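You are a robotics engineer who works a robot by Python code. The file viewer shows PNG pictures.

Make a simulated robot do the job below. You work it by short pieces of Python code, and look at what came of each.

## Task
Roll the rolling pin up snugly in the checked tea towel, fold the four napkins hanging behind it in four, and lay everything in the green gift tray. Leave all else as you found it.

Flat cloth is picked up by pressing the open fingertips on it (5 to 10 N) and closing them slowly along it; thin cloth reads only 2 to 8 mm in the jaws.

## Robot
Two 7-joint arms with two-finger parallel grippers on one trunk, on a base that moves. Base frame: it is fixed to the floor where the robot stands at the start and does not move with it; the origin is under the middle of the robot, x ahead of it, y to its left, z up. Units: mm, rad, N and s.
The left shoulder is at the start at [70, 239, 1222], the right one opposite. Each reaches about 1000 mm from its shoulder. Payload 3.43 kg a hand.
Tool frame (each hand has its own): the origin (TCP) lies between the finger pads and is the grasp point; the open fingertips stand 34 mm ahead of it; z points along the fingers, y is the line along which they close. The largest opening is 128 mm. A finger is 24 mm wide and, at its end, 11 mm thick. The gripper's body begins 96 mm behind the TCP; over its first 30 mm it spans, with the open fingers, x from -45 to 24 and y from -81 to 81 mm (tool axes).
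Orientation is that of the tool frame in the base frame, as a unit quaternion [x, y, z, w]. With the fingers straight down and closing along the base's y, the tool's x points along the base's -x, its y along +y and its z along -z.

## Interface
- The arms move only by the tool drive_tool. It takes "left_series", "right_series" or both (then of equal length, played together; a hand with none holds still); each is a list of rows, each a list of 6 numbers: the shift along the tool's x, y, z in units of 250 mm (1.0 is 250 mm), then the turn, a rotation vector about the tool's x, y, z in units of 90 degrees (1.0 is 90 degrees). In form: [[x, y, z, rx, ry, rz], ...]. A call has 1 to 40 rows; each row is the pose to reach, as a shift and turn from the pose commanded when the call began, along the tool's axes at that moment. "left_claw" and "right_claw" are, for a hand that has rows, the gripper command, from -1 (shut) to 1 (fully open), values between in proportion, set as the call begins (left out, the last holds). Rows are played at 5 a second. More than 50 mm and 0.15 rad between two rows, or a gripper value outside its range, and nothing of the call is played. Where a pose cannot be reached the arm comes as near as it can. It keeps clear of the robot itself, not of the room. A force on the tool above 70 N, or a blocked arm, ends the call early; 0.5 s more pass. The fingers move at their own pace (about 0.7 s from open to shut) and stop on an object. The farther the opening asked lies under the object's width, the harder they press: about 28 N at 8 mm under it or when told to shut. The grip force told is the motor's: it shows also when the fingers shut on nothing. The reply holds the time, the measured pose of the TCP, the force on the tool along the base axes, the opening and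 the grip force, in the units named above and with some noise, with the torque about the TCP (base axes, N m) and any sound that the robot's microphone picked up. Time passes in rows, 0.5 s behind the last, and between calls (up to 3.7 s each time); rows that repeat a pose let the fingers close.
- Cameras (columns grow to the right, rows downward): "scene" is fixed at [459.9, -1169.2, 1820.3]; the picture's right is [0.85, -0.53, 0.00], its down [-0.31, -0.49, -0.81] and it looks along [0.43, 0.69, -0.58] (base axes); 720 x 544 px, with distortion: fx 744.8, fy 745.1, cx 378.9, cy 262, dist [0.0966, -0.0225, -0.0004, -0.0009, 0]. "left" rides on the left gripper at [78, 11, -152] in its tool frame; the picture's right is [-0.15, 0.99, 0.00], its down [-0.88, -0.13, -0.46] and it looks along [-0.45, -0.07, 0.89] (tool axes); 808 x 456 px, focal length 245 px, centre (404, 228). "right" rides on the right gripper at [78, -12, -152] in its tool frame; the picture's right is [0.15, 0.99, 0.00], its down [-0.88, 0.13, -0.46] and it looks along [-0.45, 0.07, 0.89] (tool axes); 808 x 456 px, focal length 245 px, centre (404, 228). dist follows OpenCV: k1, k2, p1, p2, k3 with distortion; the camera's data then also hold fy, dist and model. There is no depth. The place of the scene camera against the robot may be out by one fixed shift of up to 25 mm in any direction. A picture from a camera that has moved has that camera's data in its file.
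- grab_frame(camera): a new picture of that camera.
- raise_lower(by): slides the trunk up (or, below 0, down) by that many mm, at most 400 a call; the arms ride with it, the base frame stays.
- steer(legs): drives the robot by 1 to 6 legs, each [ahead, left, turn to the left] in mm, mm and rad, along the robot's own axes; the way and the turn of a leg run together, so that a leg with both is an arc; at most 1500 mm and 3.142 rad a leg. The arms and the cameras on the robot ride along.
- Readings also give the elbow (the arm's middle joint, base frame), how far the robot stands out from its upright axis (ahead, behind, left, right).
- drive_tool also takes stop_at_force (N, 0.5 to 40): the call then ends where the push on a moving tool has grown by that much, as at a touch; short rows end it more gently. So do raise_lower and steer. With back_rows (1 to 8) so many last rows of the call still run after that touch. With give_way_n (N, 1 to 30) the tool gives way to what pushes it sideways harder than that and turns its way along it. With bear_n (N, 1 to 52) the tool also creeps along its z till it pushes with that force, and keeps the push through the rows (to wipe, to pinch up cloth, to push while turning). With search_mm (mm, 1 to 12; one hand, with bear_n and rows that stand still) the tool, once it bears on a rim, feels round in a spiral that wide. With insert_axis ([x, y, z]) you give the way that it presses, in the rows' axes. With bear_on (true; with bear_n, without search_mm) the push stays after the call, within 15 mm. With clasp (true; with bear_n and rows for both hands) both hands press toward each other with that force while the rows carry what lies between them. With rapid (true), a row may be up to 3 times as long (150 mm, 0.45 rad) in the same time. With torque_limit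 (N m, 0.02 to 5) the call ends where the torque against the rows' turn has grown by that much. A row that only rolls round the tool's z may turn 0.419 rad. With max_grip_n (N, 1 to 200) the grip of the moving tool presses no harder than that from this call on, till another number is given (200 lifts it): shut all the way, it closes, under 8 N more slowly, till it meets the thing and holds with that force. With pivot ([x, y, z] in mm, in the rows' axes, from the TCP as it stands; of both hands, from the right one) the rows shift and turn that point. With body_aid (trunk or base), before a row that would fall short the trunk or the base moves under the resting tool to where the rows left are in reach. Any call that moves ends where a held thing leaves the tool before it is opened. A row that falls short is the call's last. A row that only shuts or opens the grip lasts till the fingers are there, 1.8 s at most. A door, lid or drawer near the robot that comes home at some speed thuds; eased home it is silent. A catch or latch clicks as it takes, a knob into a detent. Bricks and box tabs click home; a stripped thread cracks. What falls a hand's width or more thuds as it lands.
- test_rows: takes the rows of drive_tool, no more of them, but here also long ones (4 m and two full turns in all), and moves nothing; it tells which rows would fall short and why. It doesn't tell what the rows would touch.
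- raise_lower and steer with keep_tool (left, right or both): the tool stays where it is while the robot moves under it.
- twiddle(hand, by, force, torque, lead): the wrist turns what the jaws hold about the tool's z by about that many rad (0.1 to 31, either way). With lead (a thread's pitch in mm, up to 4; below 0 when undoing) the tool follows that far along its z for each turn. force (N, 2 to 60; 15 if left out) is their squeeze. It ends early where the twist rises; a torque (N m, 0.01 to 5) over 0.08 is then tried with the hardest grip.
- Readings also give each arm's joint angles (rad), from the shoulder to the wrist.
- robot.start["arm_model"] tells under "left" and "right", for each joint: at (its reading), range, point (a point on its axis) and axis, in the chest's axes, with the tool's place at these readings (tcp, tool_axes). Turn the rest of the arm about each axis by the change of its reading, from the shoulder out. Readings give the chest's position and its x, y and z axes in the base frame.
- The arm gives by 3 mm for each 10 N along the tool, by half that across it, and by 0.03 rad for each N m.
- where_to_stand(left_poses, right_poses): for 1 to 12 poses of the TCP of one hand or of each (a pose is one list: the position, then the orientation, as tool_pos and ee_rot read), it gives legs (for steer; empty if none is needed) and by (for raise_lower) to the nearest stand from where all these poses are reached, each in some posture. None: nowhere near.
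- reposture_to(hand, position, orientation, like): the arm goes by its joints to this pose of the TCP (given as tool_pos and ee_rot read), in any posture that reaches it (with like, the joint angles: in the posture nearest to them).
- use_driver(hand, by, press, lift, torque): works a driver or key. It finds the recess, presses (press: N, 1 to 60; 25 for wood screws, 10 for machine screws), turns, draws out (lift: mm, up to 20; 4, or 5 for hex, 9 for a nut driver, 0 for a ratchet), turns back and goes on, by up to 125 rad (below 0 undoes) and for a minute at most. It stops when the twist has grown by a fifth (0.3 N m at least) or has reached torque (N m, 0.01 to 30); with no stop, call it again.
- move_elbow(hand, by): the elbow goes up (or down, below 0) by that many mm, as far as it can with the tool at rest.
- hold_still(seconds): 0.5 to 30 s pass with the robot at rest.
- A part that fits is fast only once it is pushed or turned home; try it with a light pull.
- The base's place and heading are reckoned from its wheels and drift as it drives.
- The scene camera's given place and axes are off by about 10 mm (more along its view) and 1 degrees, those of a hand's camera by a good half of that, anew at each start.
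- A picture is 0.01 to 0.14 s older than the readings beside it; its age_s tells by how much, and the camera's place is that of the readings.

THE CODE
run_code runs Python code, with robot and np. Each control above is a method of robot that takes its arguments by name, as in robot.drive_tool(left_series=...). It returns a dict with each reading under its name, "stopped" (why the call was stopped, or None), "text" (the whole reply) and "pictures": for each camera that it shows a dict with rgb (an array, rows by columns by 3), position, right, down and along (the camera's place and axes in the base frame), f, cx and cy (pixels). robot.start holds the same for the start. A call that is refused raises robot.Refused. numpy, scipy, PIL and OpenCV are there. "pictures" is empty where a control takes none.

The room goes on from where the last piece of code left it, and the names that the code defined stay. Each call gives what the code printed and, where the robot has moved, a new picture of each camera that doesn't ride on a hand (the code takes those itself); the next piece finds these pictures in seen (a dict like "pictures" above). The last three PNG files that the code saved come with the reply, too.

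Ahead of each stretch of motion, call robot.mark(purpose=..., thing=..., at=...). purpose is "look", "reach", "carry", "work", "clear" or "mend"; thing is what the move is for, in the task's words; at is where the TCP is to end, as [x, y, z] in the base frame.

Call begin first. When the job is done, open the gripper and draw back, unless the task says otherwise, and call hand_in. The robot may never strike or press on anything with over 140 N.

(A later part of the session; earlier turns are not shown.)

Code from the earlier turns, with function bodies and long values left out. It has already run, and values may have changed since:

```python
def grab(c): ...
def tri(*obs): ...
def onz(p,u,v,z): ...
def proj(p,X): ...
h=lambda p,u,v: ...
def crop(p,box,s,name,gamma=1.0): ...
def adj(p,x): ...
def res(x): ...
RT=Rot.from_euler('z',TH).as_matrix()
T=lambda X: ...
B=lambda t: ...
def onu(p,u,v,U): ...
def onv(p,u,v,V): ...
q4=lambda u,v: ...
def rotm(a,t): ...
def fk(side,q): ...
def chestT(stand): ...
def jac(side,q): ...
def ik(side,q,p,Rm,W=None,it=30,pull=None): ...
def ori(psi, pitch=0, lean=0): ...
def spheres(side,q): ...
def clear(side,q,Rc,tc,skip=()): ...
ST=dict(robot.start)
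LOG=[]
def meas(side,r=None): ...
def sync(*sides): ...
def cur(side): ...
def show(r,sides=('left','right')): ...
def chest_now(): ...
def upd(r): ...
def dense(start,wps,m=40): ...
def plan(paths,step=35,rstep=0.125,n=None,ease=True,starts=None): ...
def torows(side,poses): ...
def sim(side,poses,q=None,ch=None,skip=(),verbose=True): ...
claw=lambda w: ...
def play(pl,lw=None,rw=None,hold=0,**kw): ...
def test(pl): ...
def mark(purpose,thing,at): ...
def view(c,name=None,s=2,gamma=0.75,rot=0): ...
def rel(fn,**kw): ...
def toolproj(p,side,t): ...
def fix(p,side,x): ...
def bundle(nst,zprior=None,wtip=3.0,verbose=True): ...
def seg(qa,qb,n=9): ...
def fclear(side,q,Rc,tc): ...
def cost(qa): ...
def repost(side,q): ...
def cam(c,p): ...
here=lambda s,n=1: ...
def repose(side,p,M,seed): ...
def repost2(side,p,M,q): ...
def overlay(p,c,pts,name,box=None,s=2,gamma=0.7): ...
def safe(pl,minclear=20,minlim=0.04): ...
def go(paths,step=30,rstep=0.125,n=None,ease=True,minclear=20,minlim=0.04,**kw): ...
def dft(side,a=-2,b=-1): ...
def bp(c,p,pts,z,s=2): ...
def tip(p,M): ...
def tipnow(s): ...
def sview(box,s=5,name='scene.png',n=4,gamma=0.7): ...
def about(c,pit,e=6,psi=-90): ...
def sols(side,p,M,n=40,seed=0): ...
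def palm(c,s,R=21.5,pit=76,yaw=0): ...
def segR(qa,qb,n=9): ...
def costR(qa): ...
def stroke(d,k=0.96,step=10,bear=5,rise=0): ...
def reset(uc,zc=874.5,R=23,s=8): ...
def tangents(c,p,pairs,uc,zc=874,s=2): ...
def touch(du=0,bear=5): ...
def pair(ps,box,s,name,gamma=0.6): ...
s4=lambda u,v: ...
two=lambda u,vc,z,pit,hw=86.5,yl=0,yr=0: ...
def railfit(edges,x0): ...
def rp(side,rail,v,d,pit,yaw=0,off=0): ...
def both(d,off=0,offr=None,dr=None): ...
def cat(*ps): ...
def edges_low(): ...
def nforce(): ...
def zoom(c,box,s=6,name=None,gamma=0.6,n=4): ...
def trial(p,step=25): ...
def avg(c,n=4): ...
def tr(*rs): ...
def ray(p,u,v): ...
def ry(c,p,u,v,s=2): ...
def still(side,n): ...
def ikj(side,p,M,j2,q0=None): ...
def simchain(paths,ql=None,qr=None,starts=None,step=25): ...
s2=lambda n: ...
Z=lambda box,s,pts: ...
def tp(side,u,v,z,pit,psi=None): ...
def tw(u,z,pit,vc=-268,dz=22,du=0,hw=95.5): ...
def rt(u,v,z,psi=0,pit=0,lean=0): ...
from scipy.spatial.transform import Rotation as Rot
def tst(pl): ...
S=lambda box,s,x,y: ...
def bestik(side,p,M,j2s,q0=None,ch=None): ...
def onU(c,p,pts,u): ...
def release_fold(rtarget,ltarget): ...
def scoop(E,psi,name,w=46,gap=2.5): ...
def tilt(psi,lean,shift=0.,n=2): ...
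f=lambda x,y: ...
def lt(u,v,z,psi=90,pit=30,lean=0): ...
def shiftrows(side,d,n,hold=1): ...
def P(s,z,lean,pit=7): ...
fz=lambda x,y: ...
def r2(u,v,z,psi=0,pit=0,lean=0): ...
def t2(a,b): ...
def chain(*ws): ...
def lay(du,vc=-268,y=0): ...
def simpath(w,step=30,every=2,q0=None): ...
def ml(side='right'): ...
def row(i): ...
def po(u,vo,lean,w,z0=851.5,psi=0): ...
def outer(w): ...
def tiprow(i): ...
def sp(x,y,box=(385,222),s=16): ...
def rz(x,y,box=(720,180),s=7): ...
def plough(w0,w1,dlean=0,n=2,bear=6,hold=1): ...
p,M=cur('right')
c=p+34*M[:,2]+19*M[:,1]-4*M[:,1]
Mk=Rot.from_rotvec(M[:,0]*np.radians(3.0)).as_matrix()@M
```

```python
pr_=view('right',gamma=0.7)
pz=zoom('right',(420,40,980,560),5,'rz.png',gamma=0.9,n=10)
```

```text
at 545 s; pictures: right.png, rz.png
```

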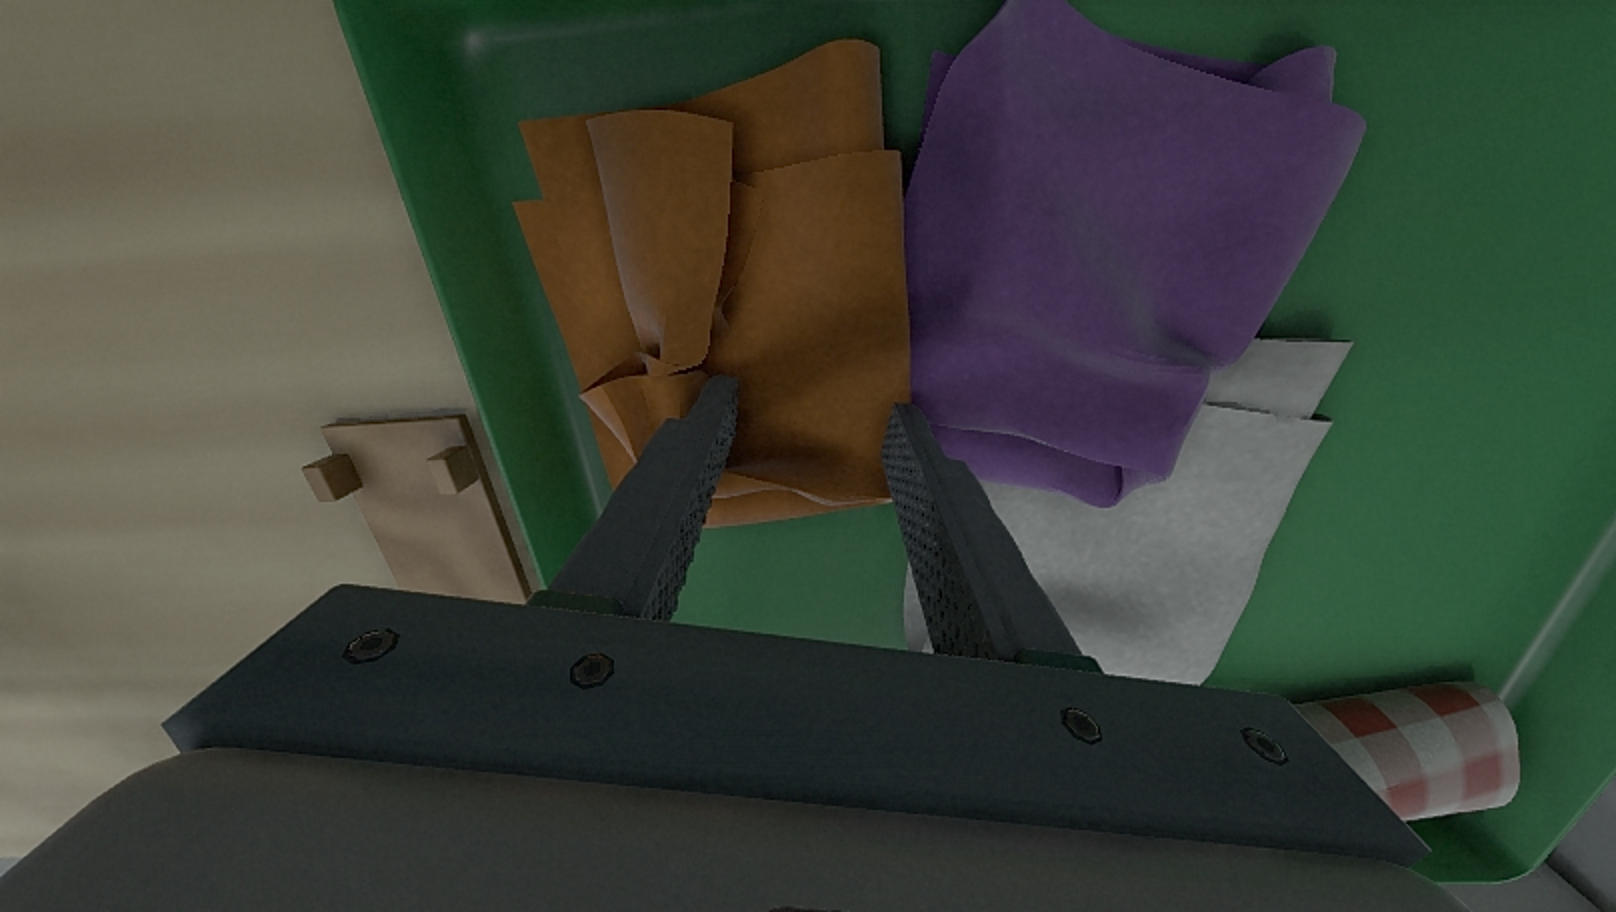

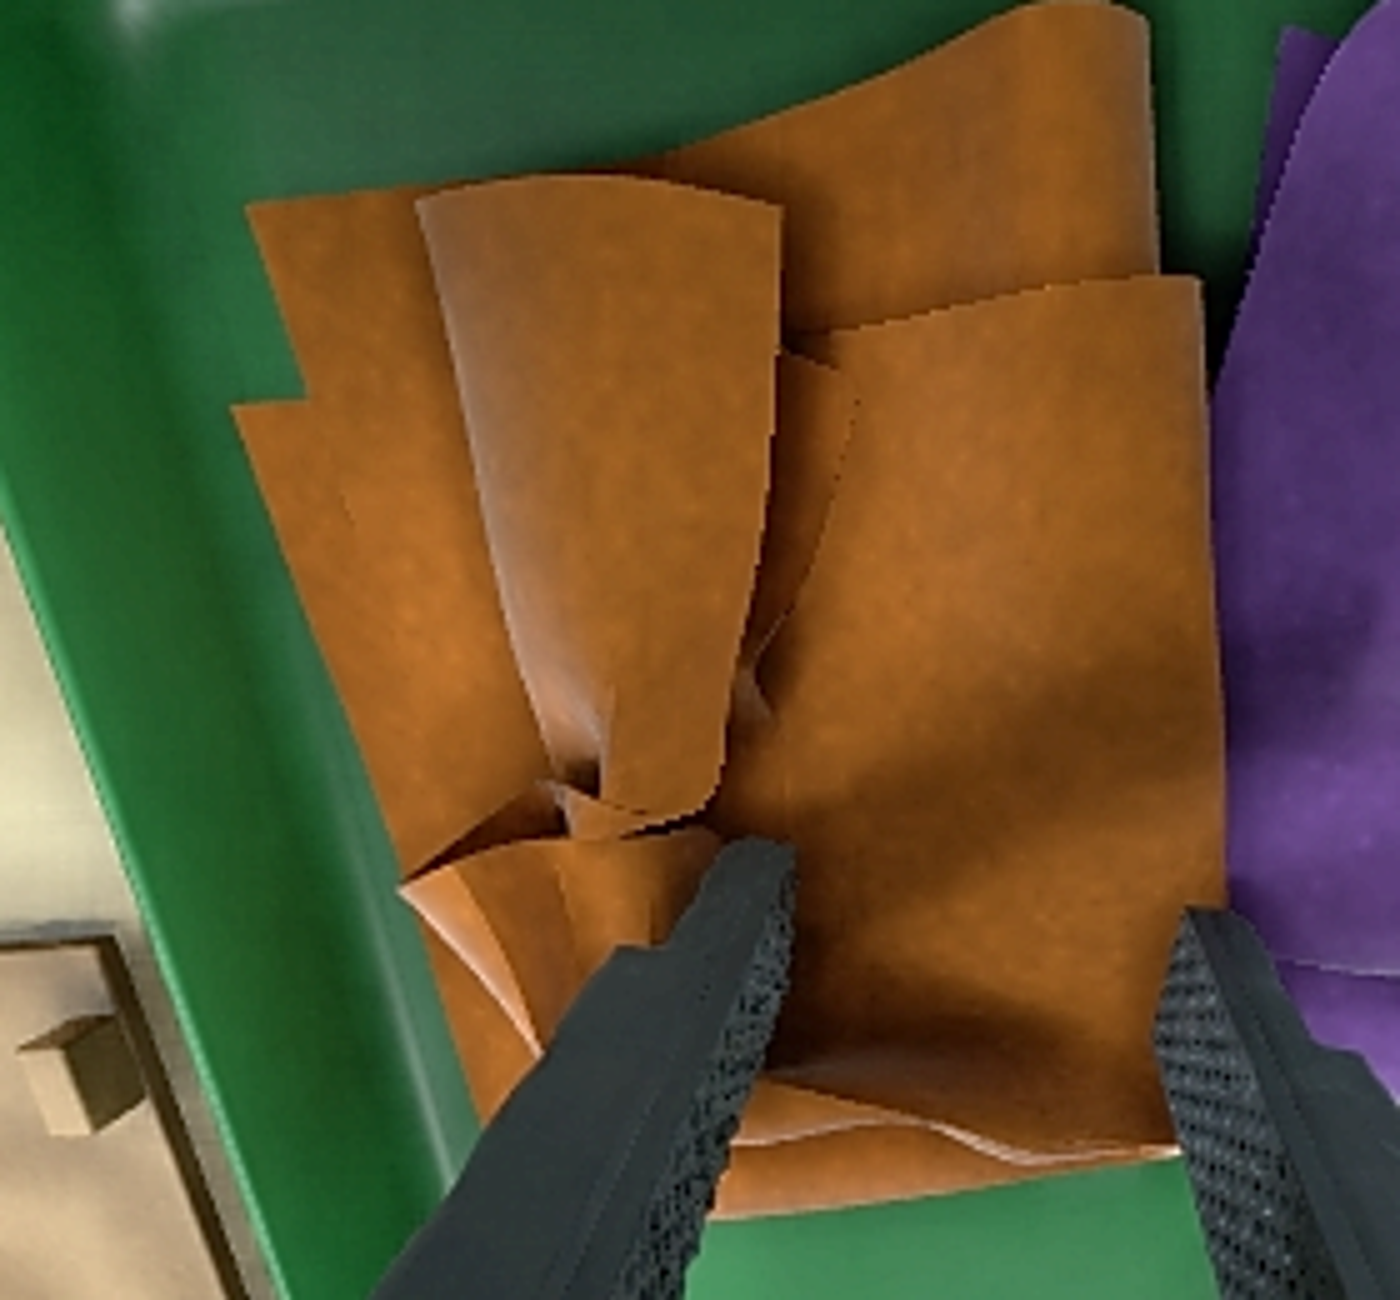

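```python
def about_inner(w0,steps):
    p,M=cur('right');c=p+34*M[:,2]-(w0/2+4)*M[:,1];rows=[]
    for w,dl in steps:
        Mk=Rot.from_rotvec(M[:,0]*np.radians(dl)).as_matrix()@M
        rows.append((c+(w/2+4)*Mk[:,1]-34*Mk[:,2],Mk))
    return {'right':rows}
def tips():
    p,M=cur('right');w=ST['right_width']
    print('outer',(p+34*M[:,2]+(w/2+4)*M[:,1]).round(1),'inner',(p+34*M[:,2]-(w/2+4)*M[:,1]).round(1))
    F=np.array(ST['right_contact_force'])@RT;Tq=np.array(ST['right_ft_torque'])@RT;print('F',F.round(1),'Tx',round(Tq@M[:,0],3),'CoP',round((Tq@M[:,0]*1000+34*(F@M[:,1]))/max(F[2],1),1))
play(about_inner(58,[(58,-6),(58,-11)]),bear_n=3)
play(about_inner(58,[(40,0),(40,0),(40,5),(40,9),(40,11.5)]),rw=40,bear_n=8,hold=2,max_grip_n=200)
tips()
pz=zoom('right',(420,40,980,560),5,'rz.png',gamma=0.9,n=8)
ps_=sview((380,212,470,290),14,'sz.png',n=8)
```

```text
t 545.9 stopped: None {}
  right p [ 279.1 -642.2  896.7] z [ 0.03 -0.17 -0.99] F [ 0.4 -0.3  4.4] w 57.8 g 0.1 elb [ -47. -649. 1243.] q [ 0.98  0.44 -1.27  0.93  0.95 -1.29 -2.61] (76, 'body', 'tray')
t 548.1 stopped: None {}
  right p [ 280.2 -641.3  892.6] z [ 0.08  0.02 -1.  ] F [ 0.7 -1.3  7.2] w 37.6 g 0.1 elb [ -61. -661. 1237.] q [ 0.94  0.48 -1.17  0.9   1.09 -1.21 -2.76] (80, 'body', 'tray')
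outer [ 277.4 -662.9  857.9] inner [ 288.3 -618.7  859.5]
F [ 0.7 -1.3  7.2] Tx -0.198 CoP -23.4
at 548 s; pictures: scene, rz.png, sz.png
```

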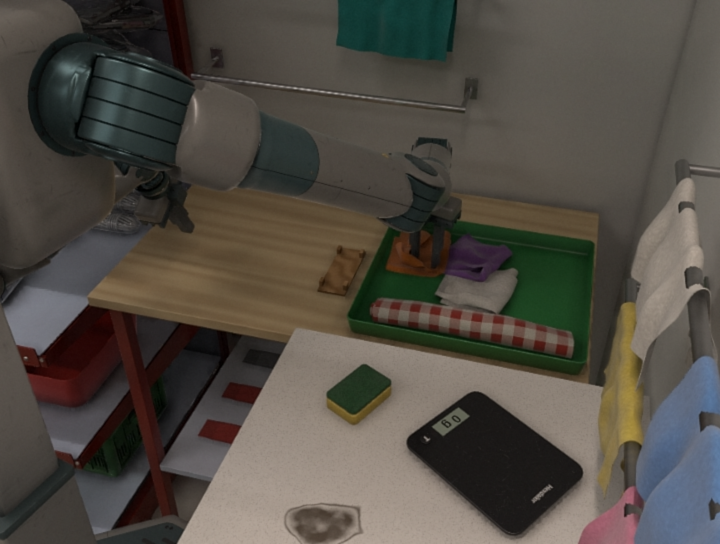

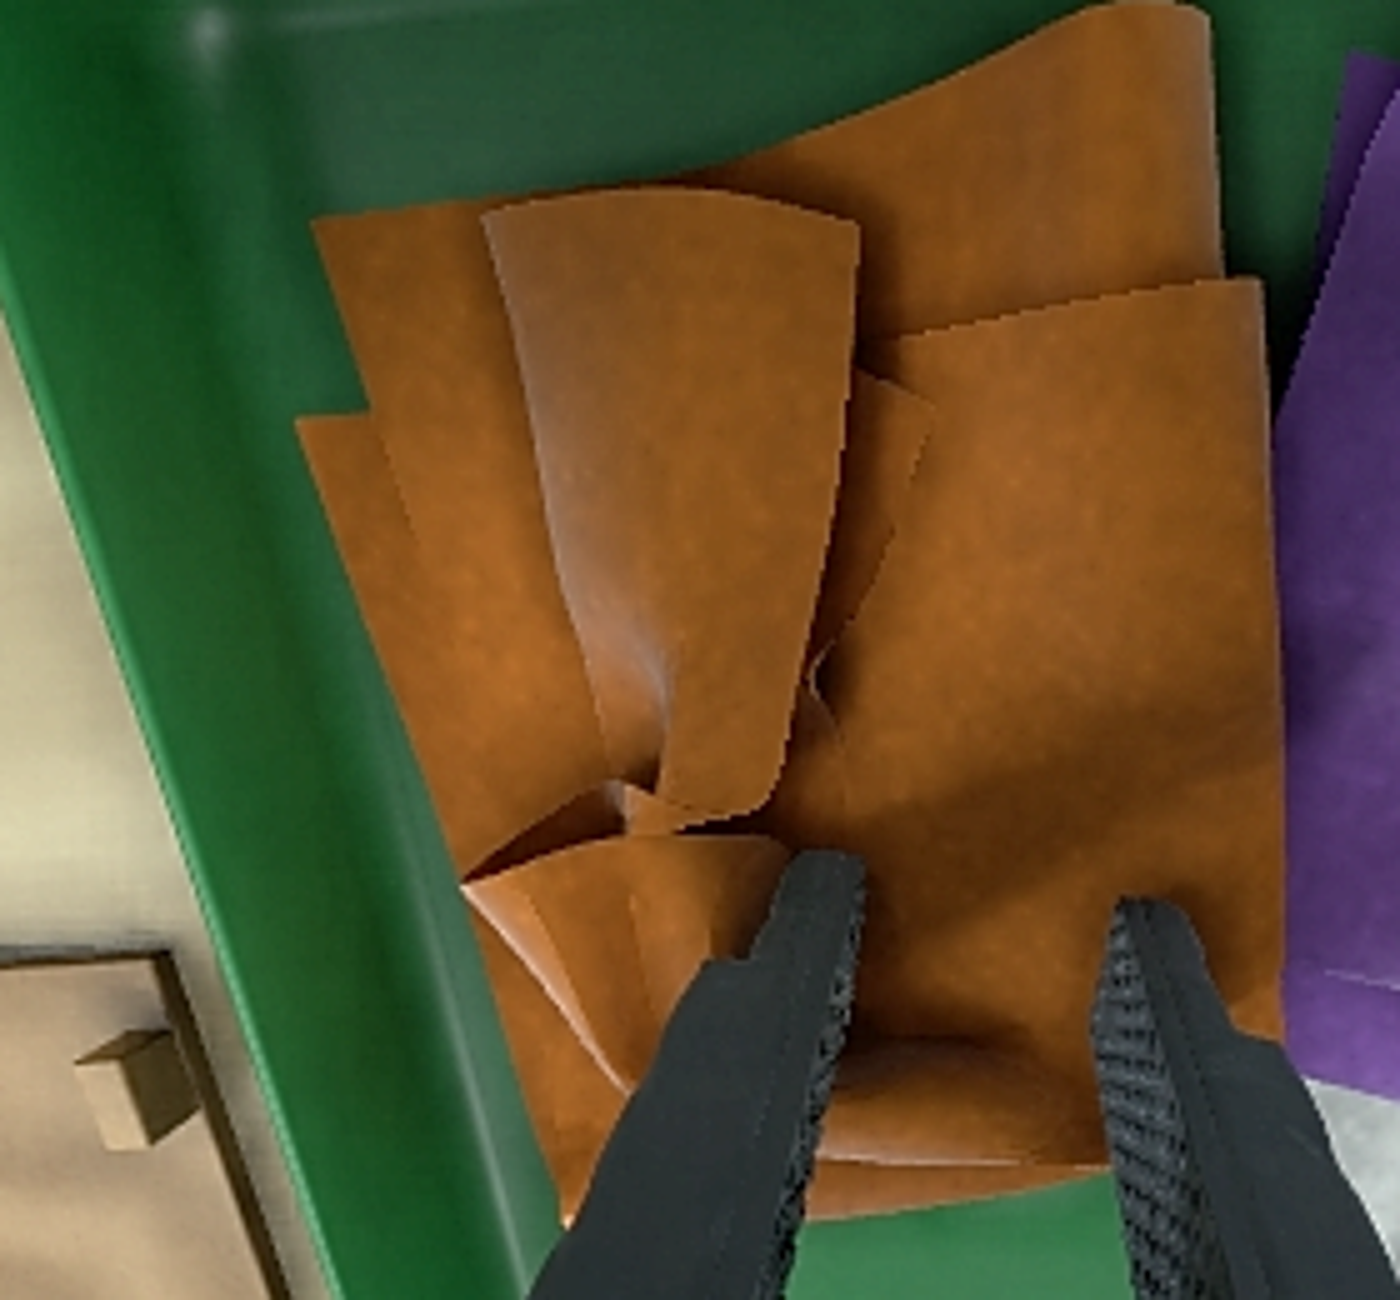

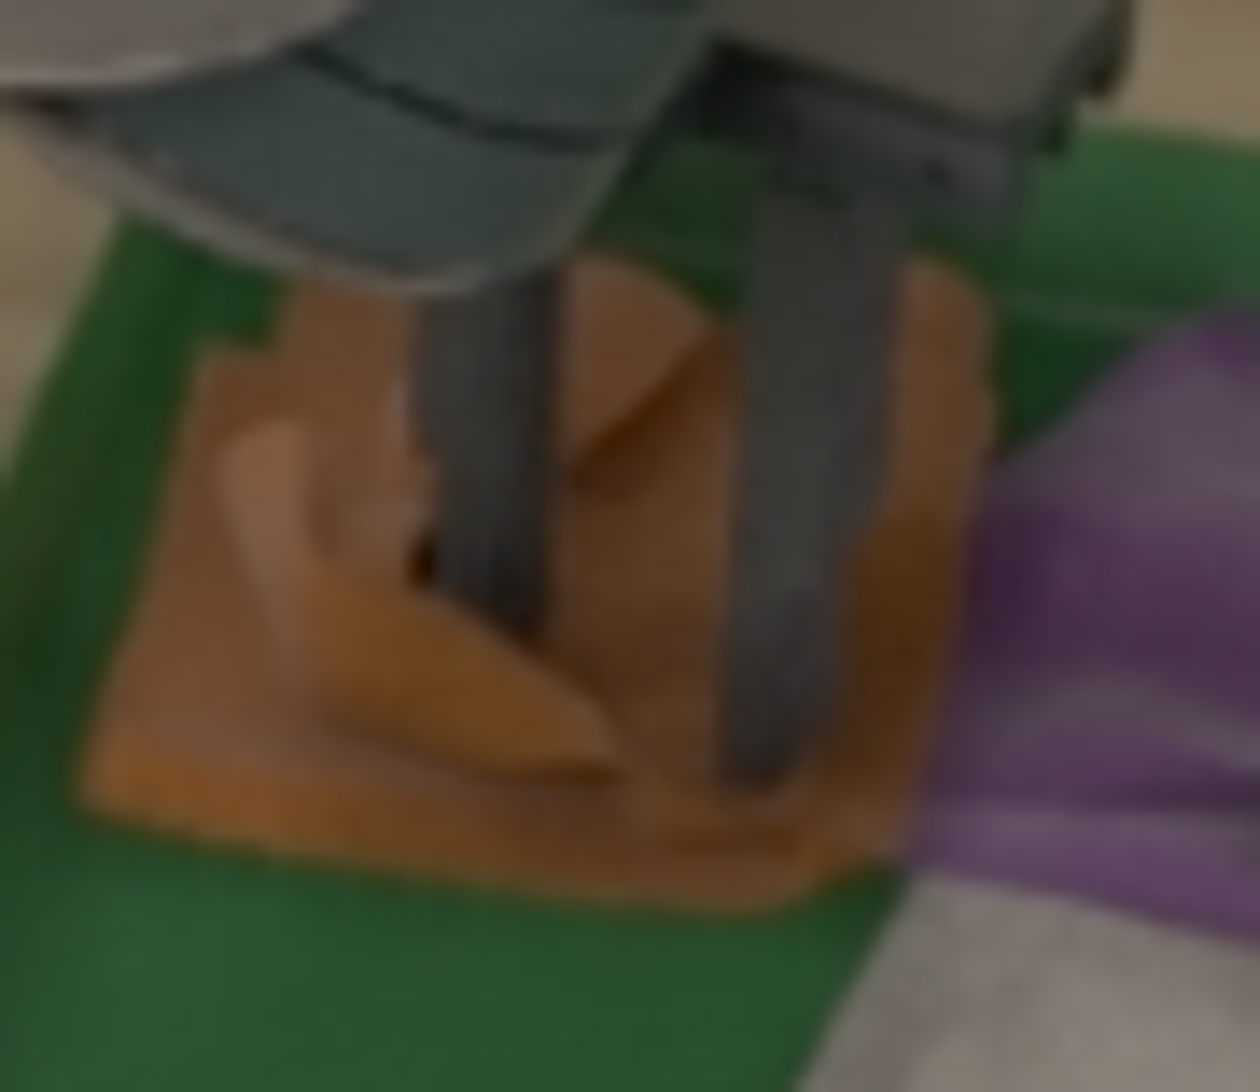

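```python
def plough(w0,w1,dlean=0,dyaw=0,n=1,bear=8,hold=1):
    p,M=cur('right');c=p+34*M[:,2]+(w0/2+4)*M[:,1];rows=[]
    for k in range(1,n+1):
        f=k/n;w=w0+(w1-w0)*f;Mk=Rot.from_euler('z',dyaw*f,degrees=True).as_matrix()@Rot.from_rotvec(M[:,0]*np.radians(dlean*f)).as_matrix()@M
        rows.append((c-(w/2+4)*Mk[:,1]-34*Mk[:,2],Mk))
    pl={'right':rows}
    t=tst(pl)
    if 'every row is in reach' not in t: raise Exception(t)
    play(pl,rw=w1,bear_n=bear,hold=hold,max_grip_n=200);tips()
plough(38,64,-0.9,5)
pz=zoom('right',(420,40,980,560),5,'rz.png',gamma=0.9,n=8)
ps_=sview((375,212,465,290),14,'sz.png',n=8)
```

```text
t 549.1 stopped: None {}
  right p [ 280.4 -629.3  892.6] z [ 0.07  0.01 -1.  ] F [ 0.2 -2.8  7.3] w 62.6 g 0.0 elb [ -58. -658. 1237.] q [ 0.95  0.47 -1.19  0.91  1.08 -1.22 -2.81] (81, 'body', 'tray')
outer [ 277.2 -663.9  858. ] inner [ 288.1 -594.1  859.3]
F [ 0.2 -2.8  7.3] Tx 0.004 CoP 12.5
at 549 s; pictures: scene, rz.png, sz.png
```

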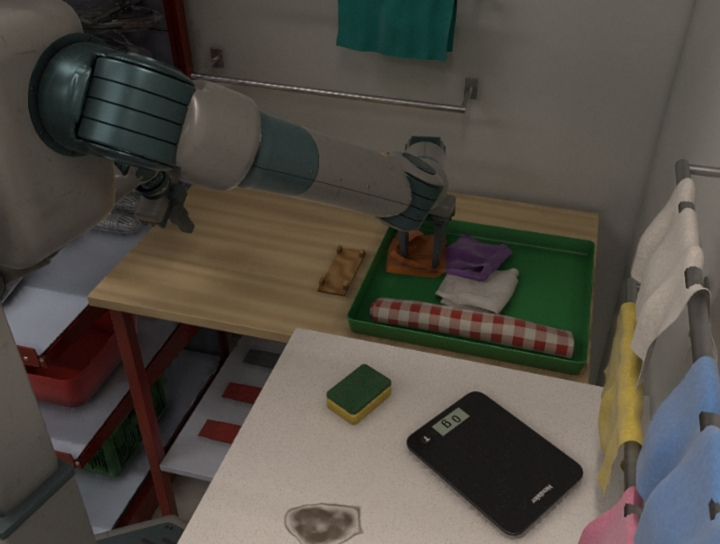

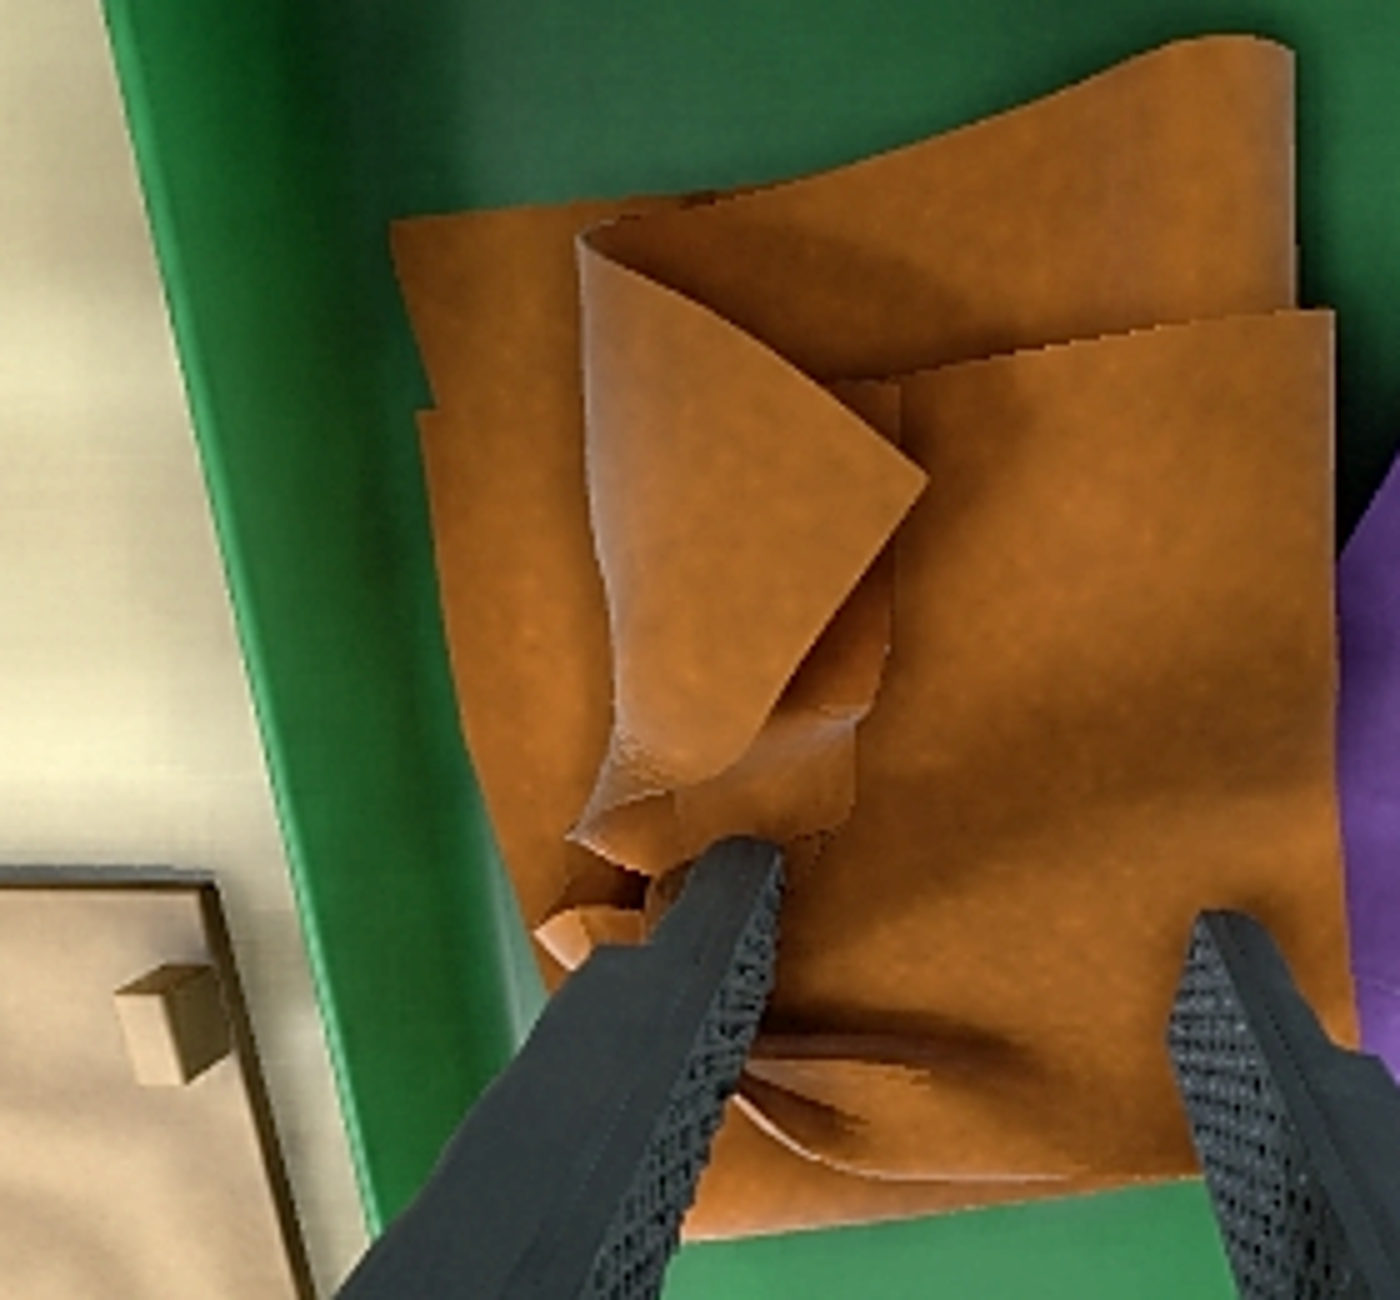

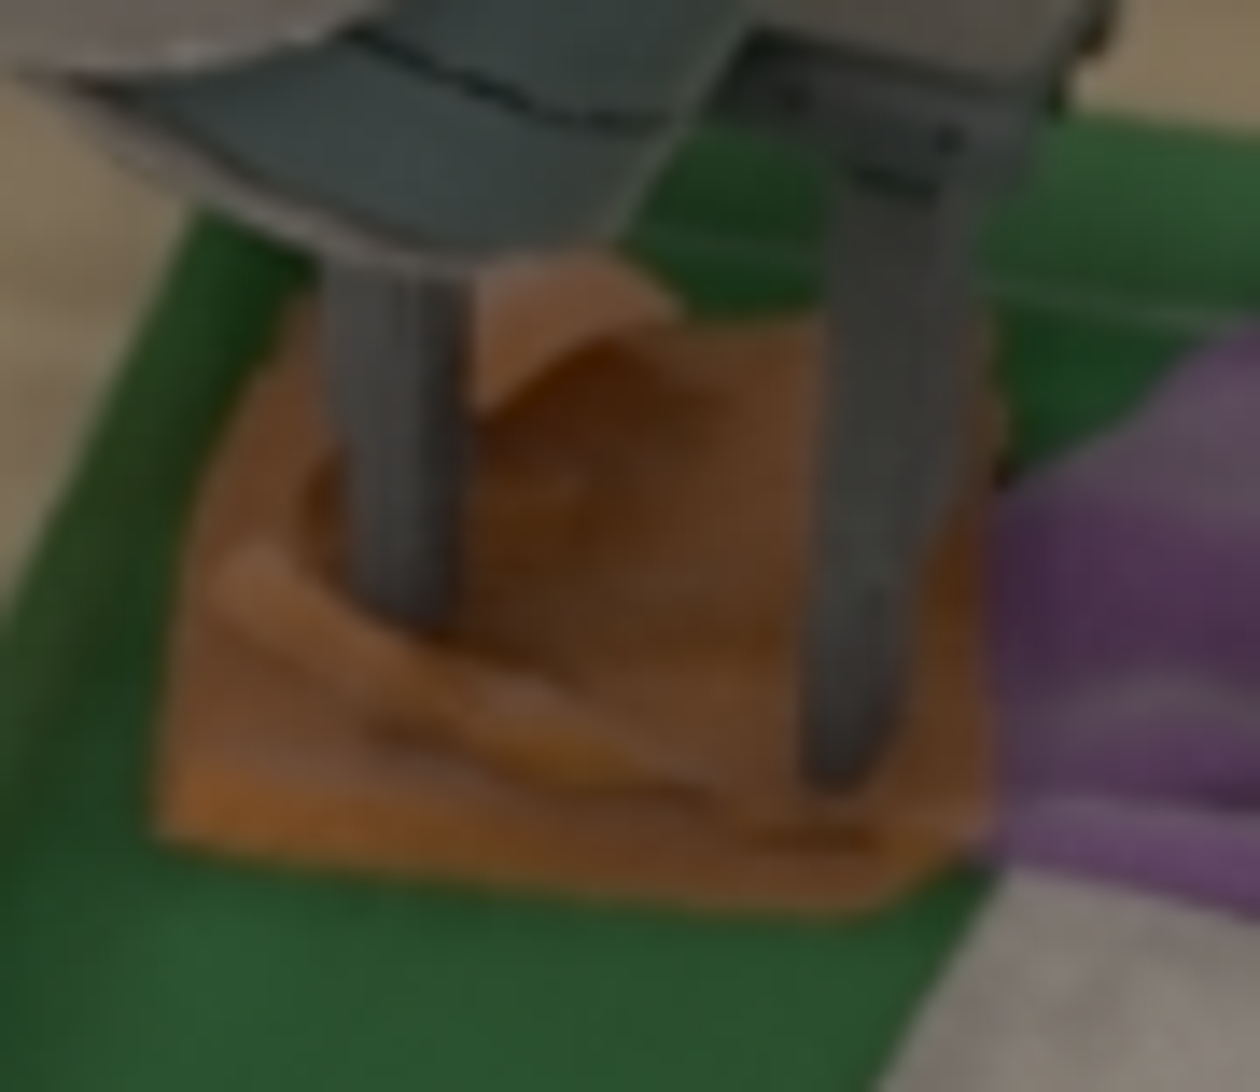

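```python
mark('mend','orange napkin',r2(300,-640,915,-4,4,0)[0])
p,M=cur('right')
go({'right':[(p+[0,0,22],M),r2(300,-640,915,-4,4,0)]},step=14)
pr_=view('right',gamma=0.7)
pz=zoom('right',(560,120,1000,560),6,'rz.png',gamma=0.9,n=10)
ps_=sview((375,212,465,290),14,'sz.png',n=10)
```

```text
sim right 6 q [ 1.03  0.48 -1.19  0.92  1.11 -1.3  -2.9 ] elb [ -46. -665. 1265.] err 0.0 lim 0.1 (83, 'body', 'tray')
t 550.9 stopped: None {}
  right p [ 297.4 -639.3  945.5] z [ 0.07  0.   -1.  ] F [-0.3  0.3  0.4] w 63.6 g 0.1 elb [ -50. -670. 1262.] q [ 1.02  0.5  -1.18  0.96  1.1  -1.31 -2.88] (103, 'cam', 'napk')
at 551 s; pictures: scene, right.png, rz.png, sz.png
```

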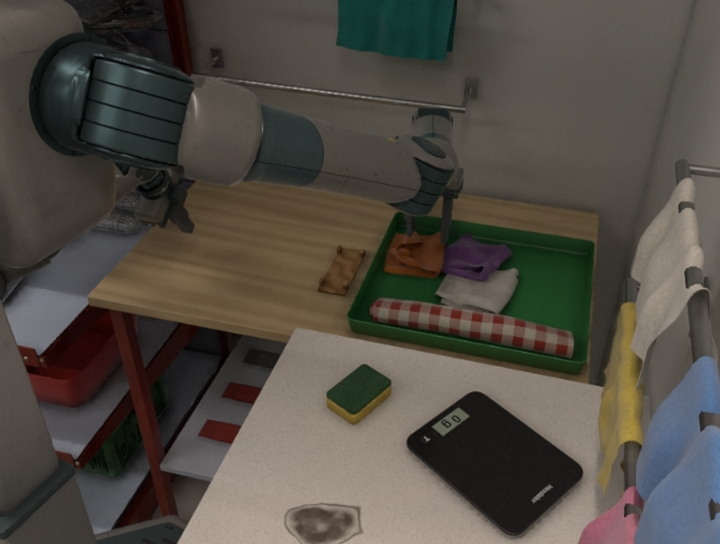

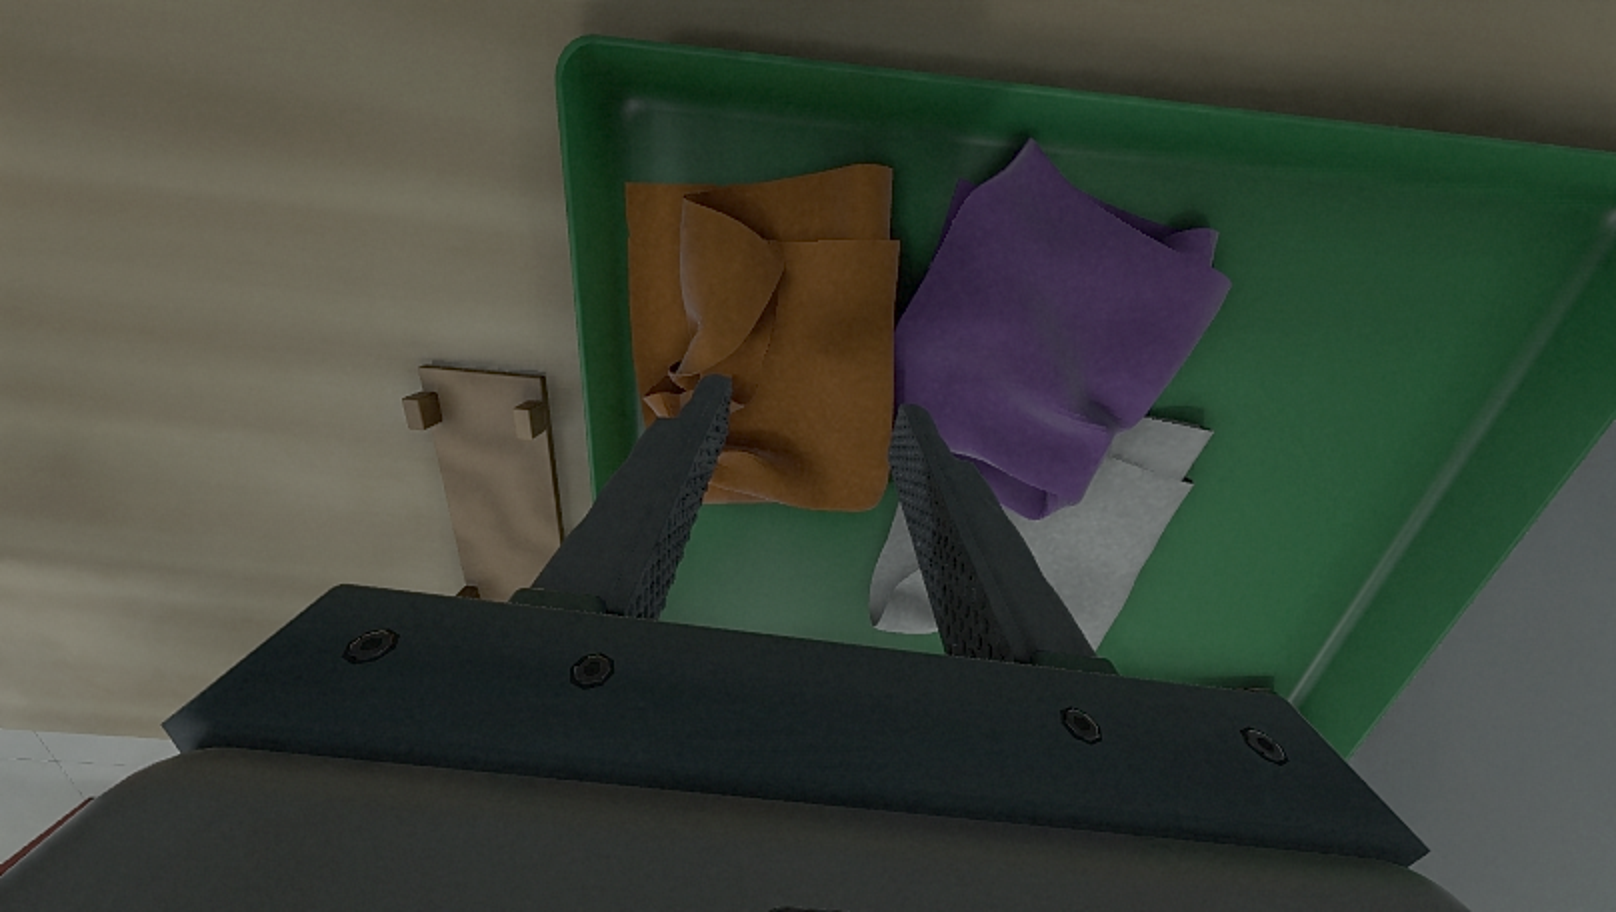

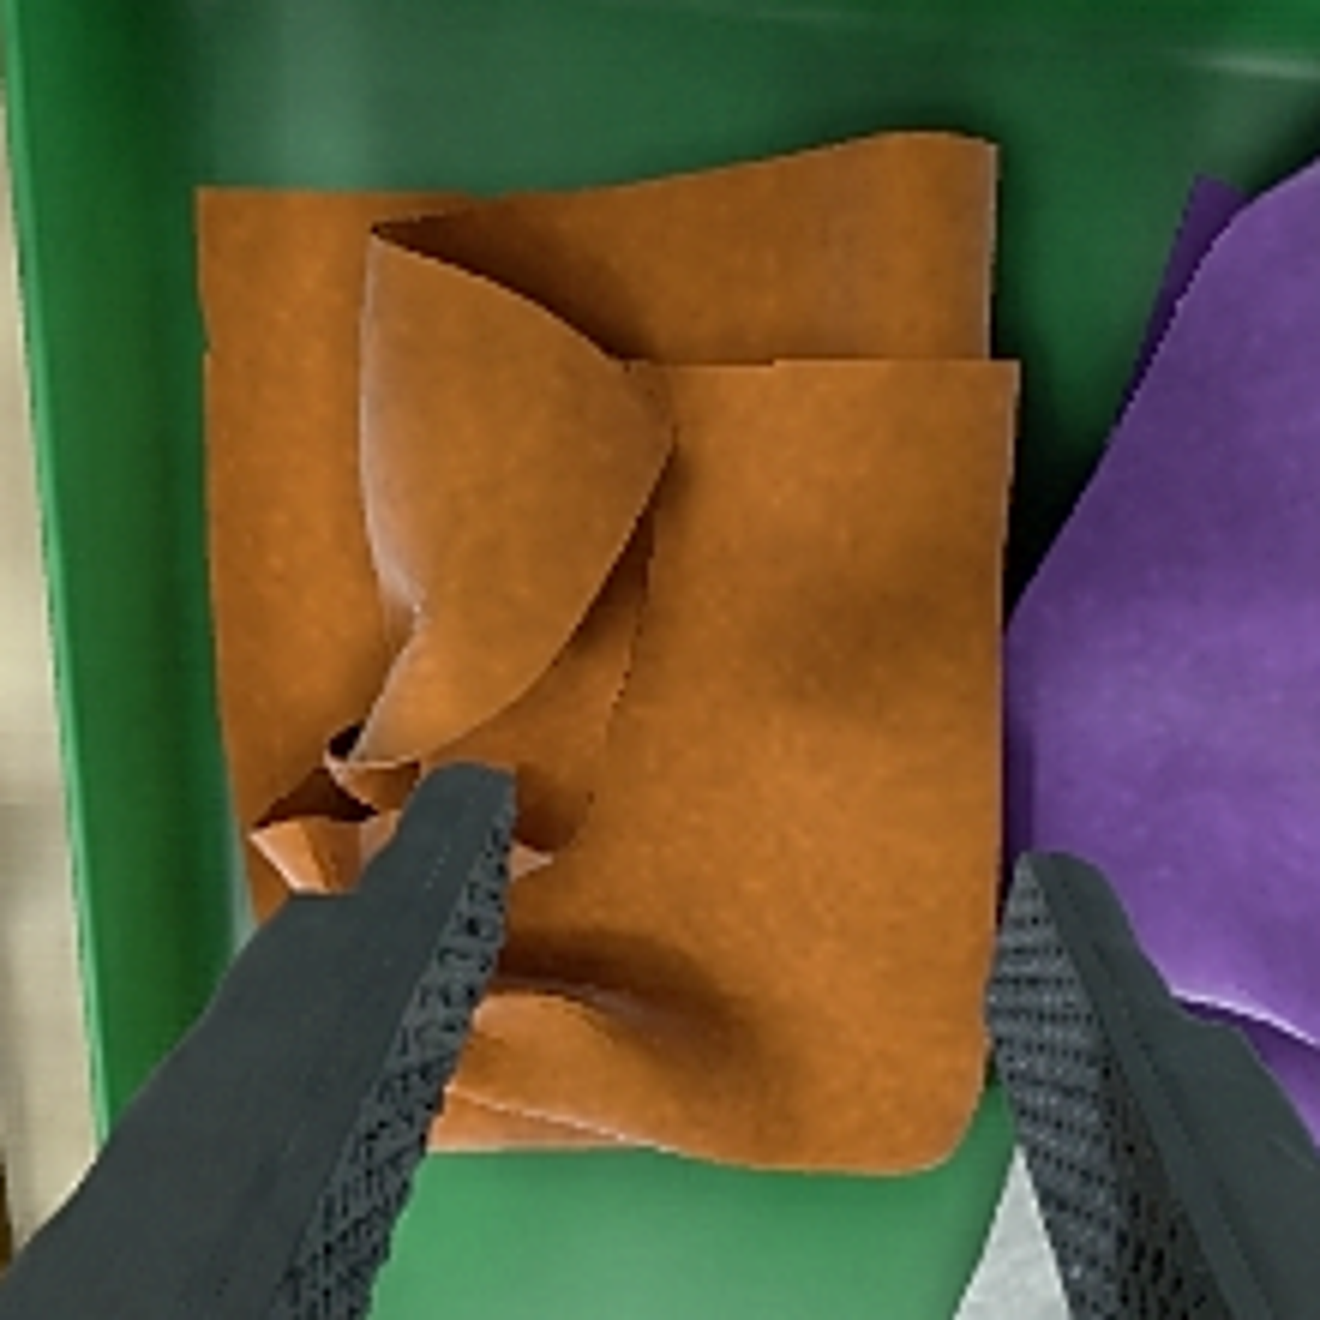

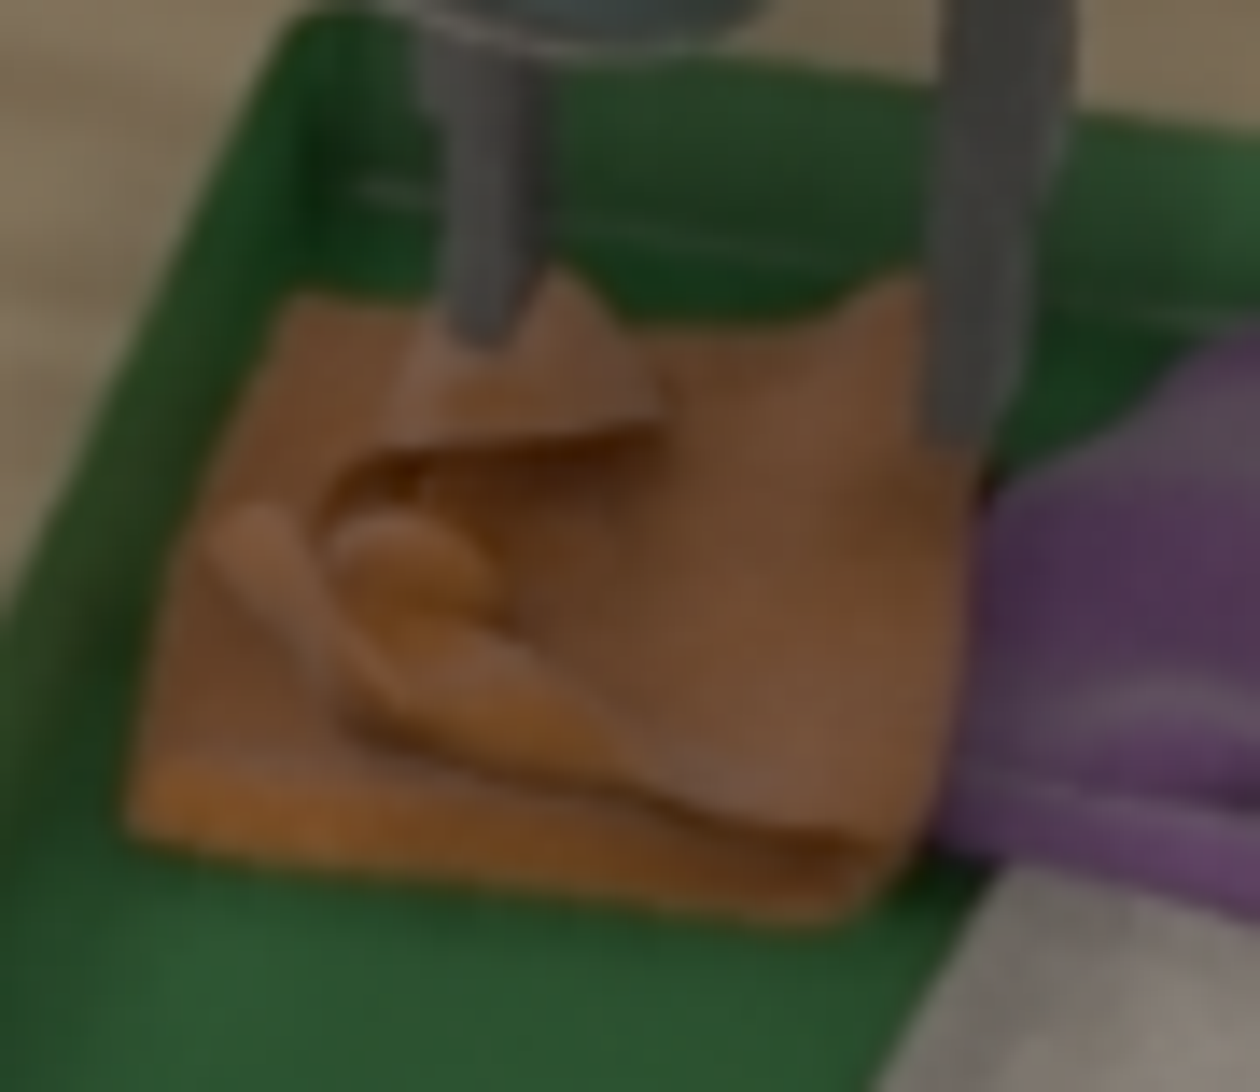

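```python
Z=lambda pts,z,box=(560,120),s=6,p=None:bp('right',p or pz,[rz(x,y,box,s) for x,y in pts],z).tolist()
print('inner hem edge',Z([(668,368),(645,560),(622,690),(595,800)],859))
print('crease',Z([(372,230),(362,420),(385,620)],866))
print('tail',Z([(195,188),(205,355),(215,650),(255,920)],857))
print('fold',Z([(997,148),(1018,362),(1003,630),(985,1080),(920,1170)],864))
print('inner far edge',Z([(680,365),(900,360)],860))
S14=lambda x,y,box=(375,212):ry('scene',ps_,*sp(x,y,box,14),s=1)
R6=lambda x,y,box=(560,120),s=6:ry('right',pz,*rz(x,y,box,s))
print('dog-ear corner',tr(S14(660,415),R6(677,430)))
print('near corner',tr(S14(208,530),R6(250,832)))
print('blob',tr(S14(490,580),R6(552,857)))
print('ridge',tr(S14(480,635),R6(540,990)))
```

```text
inner hem edge [[362.3, -620.9, 859.0], [335.0, -619.1, 859.0], [314.9, -616.7, 859.0], [296.7, -613.3, 859.0]]
crease [[376.1, -579.6, 866.0], [351.6, -577.9, 866.0], [323.7, -580.9, 866.0]]
tail [[379.8, -552.6, 857.0], [358.1, -552.8, 857.0], [315.2, -551.9, 857.0], [270.1, -556.3, 857.0]]
fold [[393.5, -663.8, 864.0], [367.4, -670.9, 864.0], [330.1, -674.6, 864.0], [254.3, -683.3, 864.0], [235.7, -674.4, 864.0]]
inner far edge [[362.8, -622.6, 860.0], [366.3, -654.4, 860.0]]
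dog-ear corner (array([ 353.7, -620.7,  861.1]), [2.1, 2.1])
near corner (array([ 289.8, -559.9,  870.4]), [0.5, 0.5])
blob (array([ 289.6, -606.5,  869.7]), [1.4, 1.4])
ridge (array([ 268.8, -607.7,  874.2]), [0.5, 0.5])
at 551 s; pictures: none, as the robot has not moved
```

```python
mark('mend','orange napkin',r2(321,-633,859,-6,4,1.5)[0])
go({'right':[r2(320,-636,885,-6,4,1.5),r2(321,-634,868,-6,4,1.5)]},step=14,rw=37,max_grip_n=200)
tips()
pz=zoom('right',(560,120,1000,560),6,'rz.png',gamma=0.9,n=8)
ps_=sview((375,212,465,290),14,'sz.png',n=8)
```

```text
sim right 5 q [ 1.05  0.34 -1.26  0.6   1.21 -1.16 -3.  ] elb [ -13. -614. 1260.] err 4.8 lim 0.0 (86, 'body', 'tray')
Traceback (most recent call last):
  File "code291", line 2, in <module>
    go({'right':[r2(320,-636,885,-6,4,1.5),r2(321,-634,868,-6,4,1.5)]},step=14,rw=37,max_grip_n=200)
    ~~^^^^^^^^^^^^^^^^^^^^^^^^^^^^^^^^^^^^^^^^^^^^^^^^^^^^^^^^^^^^^^^^^^^^^^^^^^^^^^^^^^^^^^^^^^^^^^
  File "code31", line 16, in go
    if not safe(pl,minclear,minlim):raise Exception('not safe, nothing moved')
                                    ^^^^^^^^^^^^^^^^^^^^^^^^^^^^^^^^^^^^^^^^^^
Exception: not safe, nothing moved
at 551 s; pictures: scene
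```

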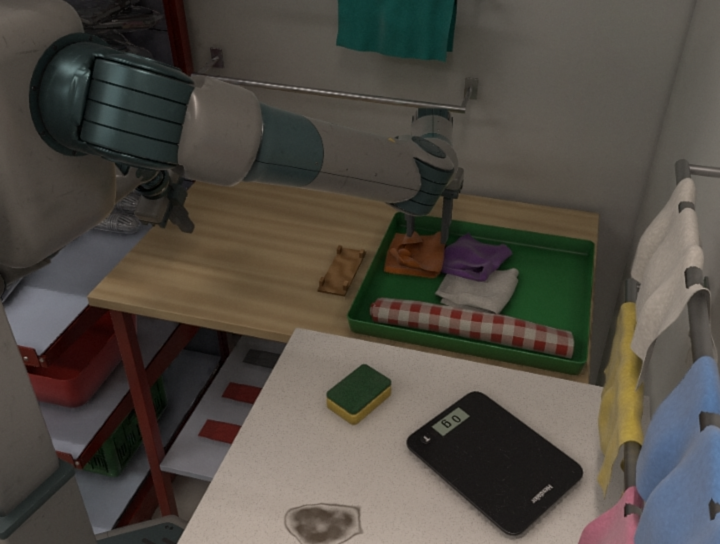

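```python
for psi,pit in ((-6,8),(-6,12),(-8,10),(-10,8),(-6,16)):
    pl=plan({'right':[r2(320,-636,885,psi,pit,1.5),r2(322,-634,859,psi,pit,1.5),r2(324,-610,859,psi,pit,1.5)]},step=14)
    print(psi,pit,end=' ');sim('right',pl['right'],skip=('napk','tray','table'));print('   ',tst(pl)[:150])
```

```text
-6 8  sim right 8 q [ 0.97  0.38 -1.18  0.77  1.07 -1.14 -2.91] elb [ -33. -625. 1238.] err 0 lim 0.04 (175, 'up', 'rwall')
    every row is in reach
-6 12  sim right 8 q [ 0.94  0.43 -1.18  0.89  1.02 -1.08 -2.84] elb [ -51. -643. 1231.] err 0 lim 0.12 (172, 'up', 'rwall')
    every row is in reach
-8 10  sim right 8 q [ 0.95  0.4  -1.18  0.83  1.04 -1.11 -2.83] elb [ -43. -634. 1234.] err 0 lim 0.12 (173, 'up', 'rwall')
    every row is in reach
-10 8  sim right 8 q [ 0.97  0.37 -1.18  0.77  1.05 -1.14 -2.83] elb [ -33. -624. 1238.] err 0 lim 0.12 (175, 'up', 'rwall')
    every row is in reach
-6 16  sim right 8 q [ 0.91  0.47 -1.18  0.98  0.97 -1.03 -2.77] elb [ -68. -657. 1224.] err 0 lim 0.13 (160, 'up', 'rwall')
    every row is in reach
at 551 s; pictures: scene
```

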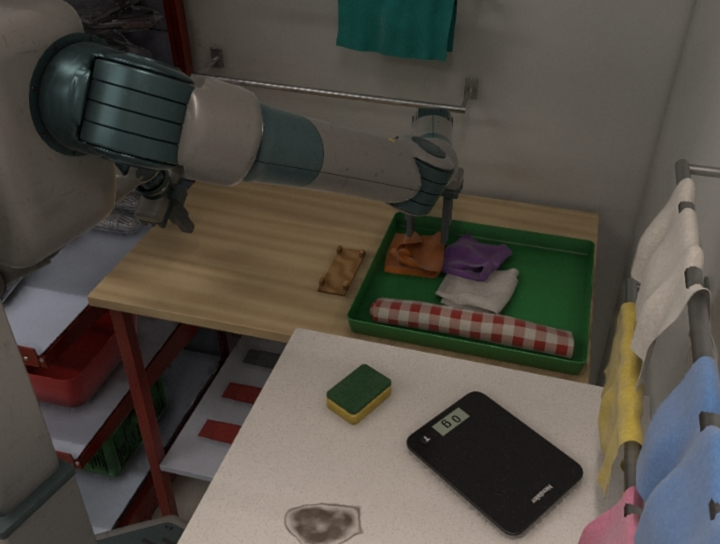

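```python
mark('mend','orange napkin',r2(321,-633,861,-6,12,1.5)[0])
go({'right':[r2(318,-637,888,-6,12,1.5),r2(321,-635,872,-6,12,1.5)]},step=14,rw=37,max_grip_n=200)
sync('right');tips()
pz=zoom('right',(560,120,1000,560),6,'rz.png',gamma=0.9,n=8)
ps_=sview((375,212,465,290),14,'sz.png',n=8)
```

```text
sim right 5 q [ 0.95  0.47 -1.17  0.9   1.05 -1.1  -2.87] elb [ -57. -657. 1239.] err 0.0 lim 0.12 (85, 'body', 'tray')
t 552.3 stopped: None {}
  right p [ 312.8 -634.   902. ] z [ 0.21  0.01 -0.98] F [-0.3 -0.6  0.5] w 36.6 g 0.1 elb [ -63. -662. 1236.] q [ 0.94  0.48 -1.16  0.93  1.04 -1.1  -2.86] (85, 'body', 'tray')
outer [ 317.8 -655.8  868. ] inner [ 322.3 -611.5  869.5]
F [-0.3 -0.6  0.5] Tx 0.128 CoP 148.0
at 552 s; pictures: scene, rz.png, sz.png
```

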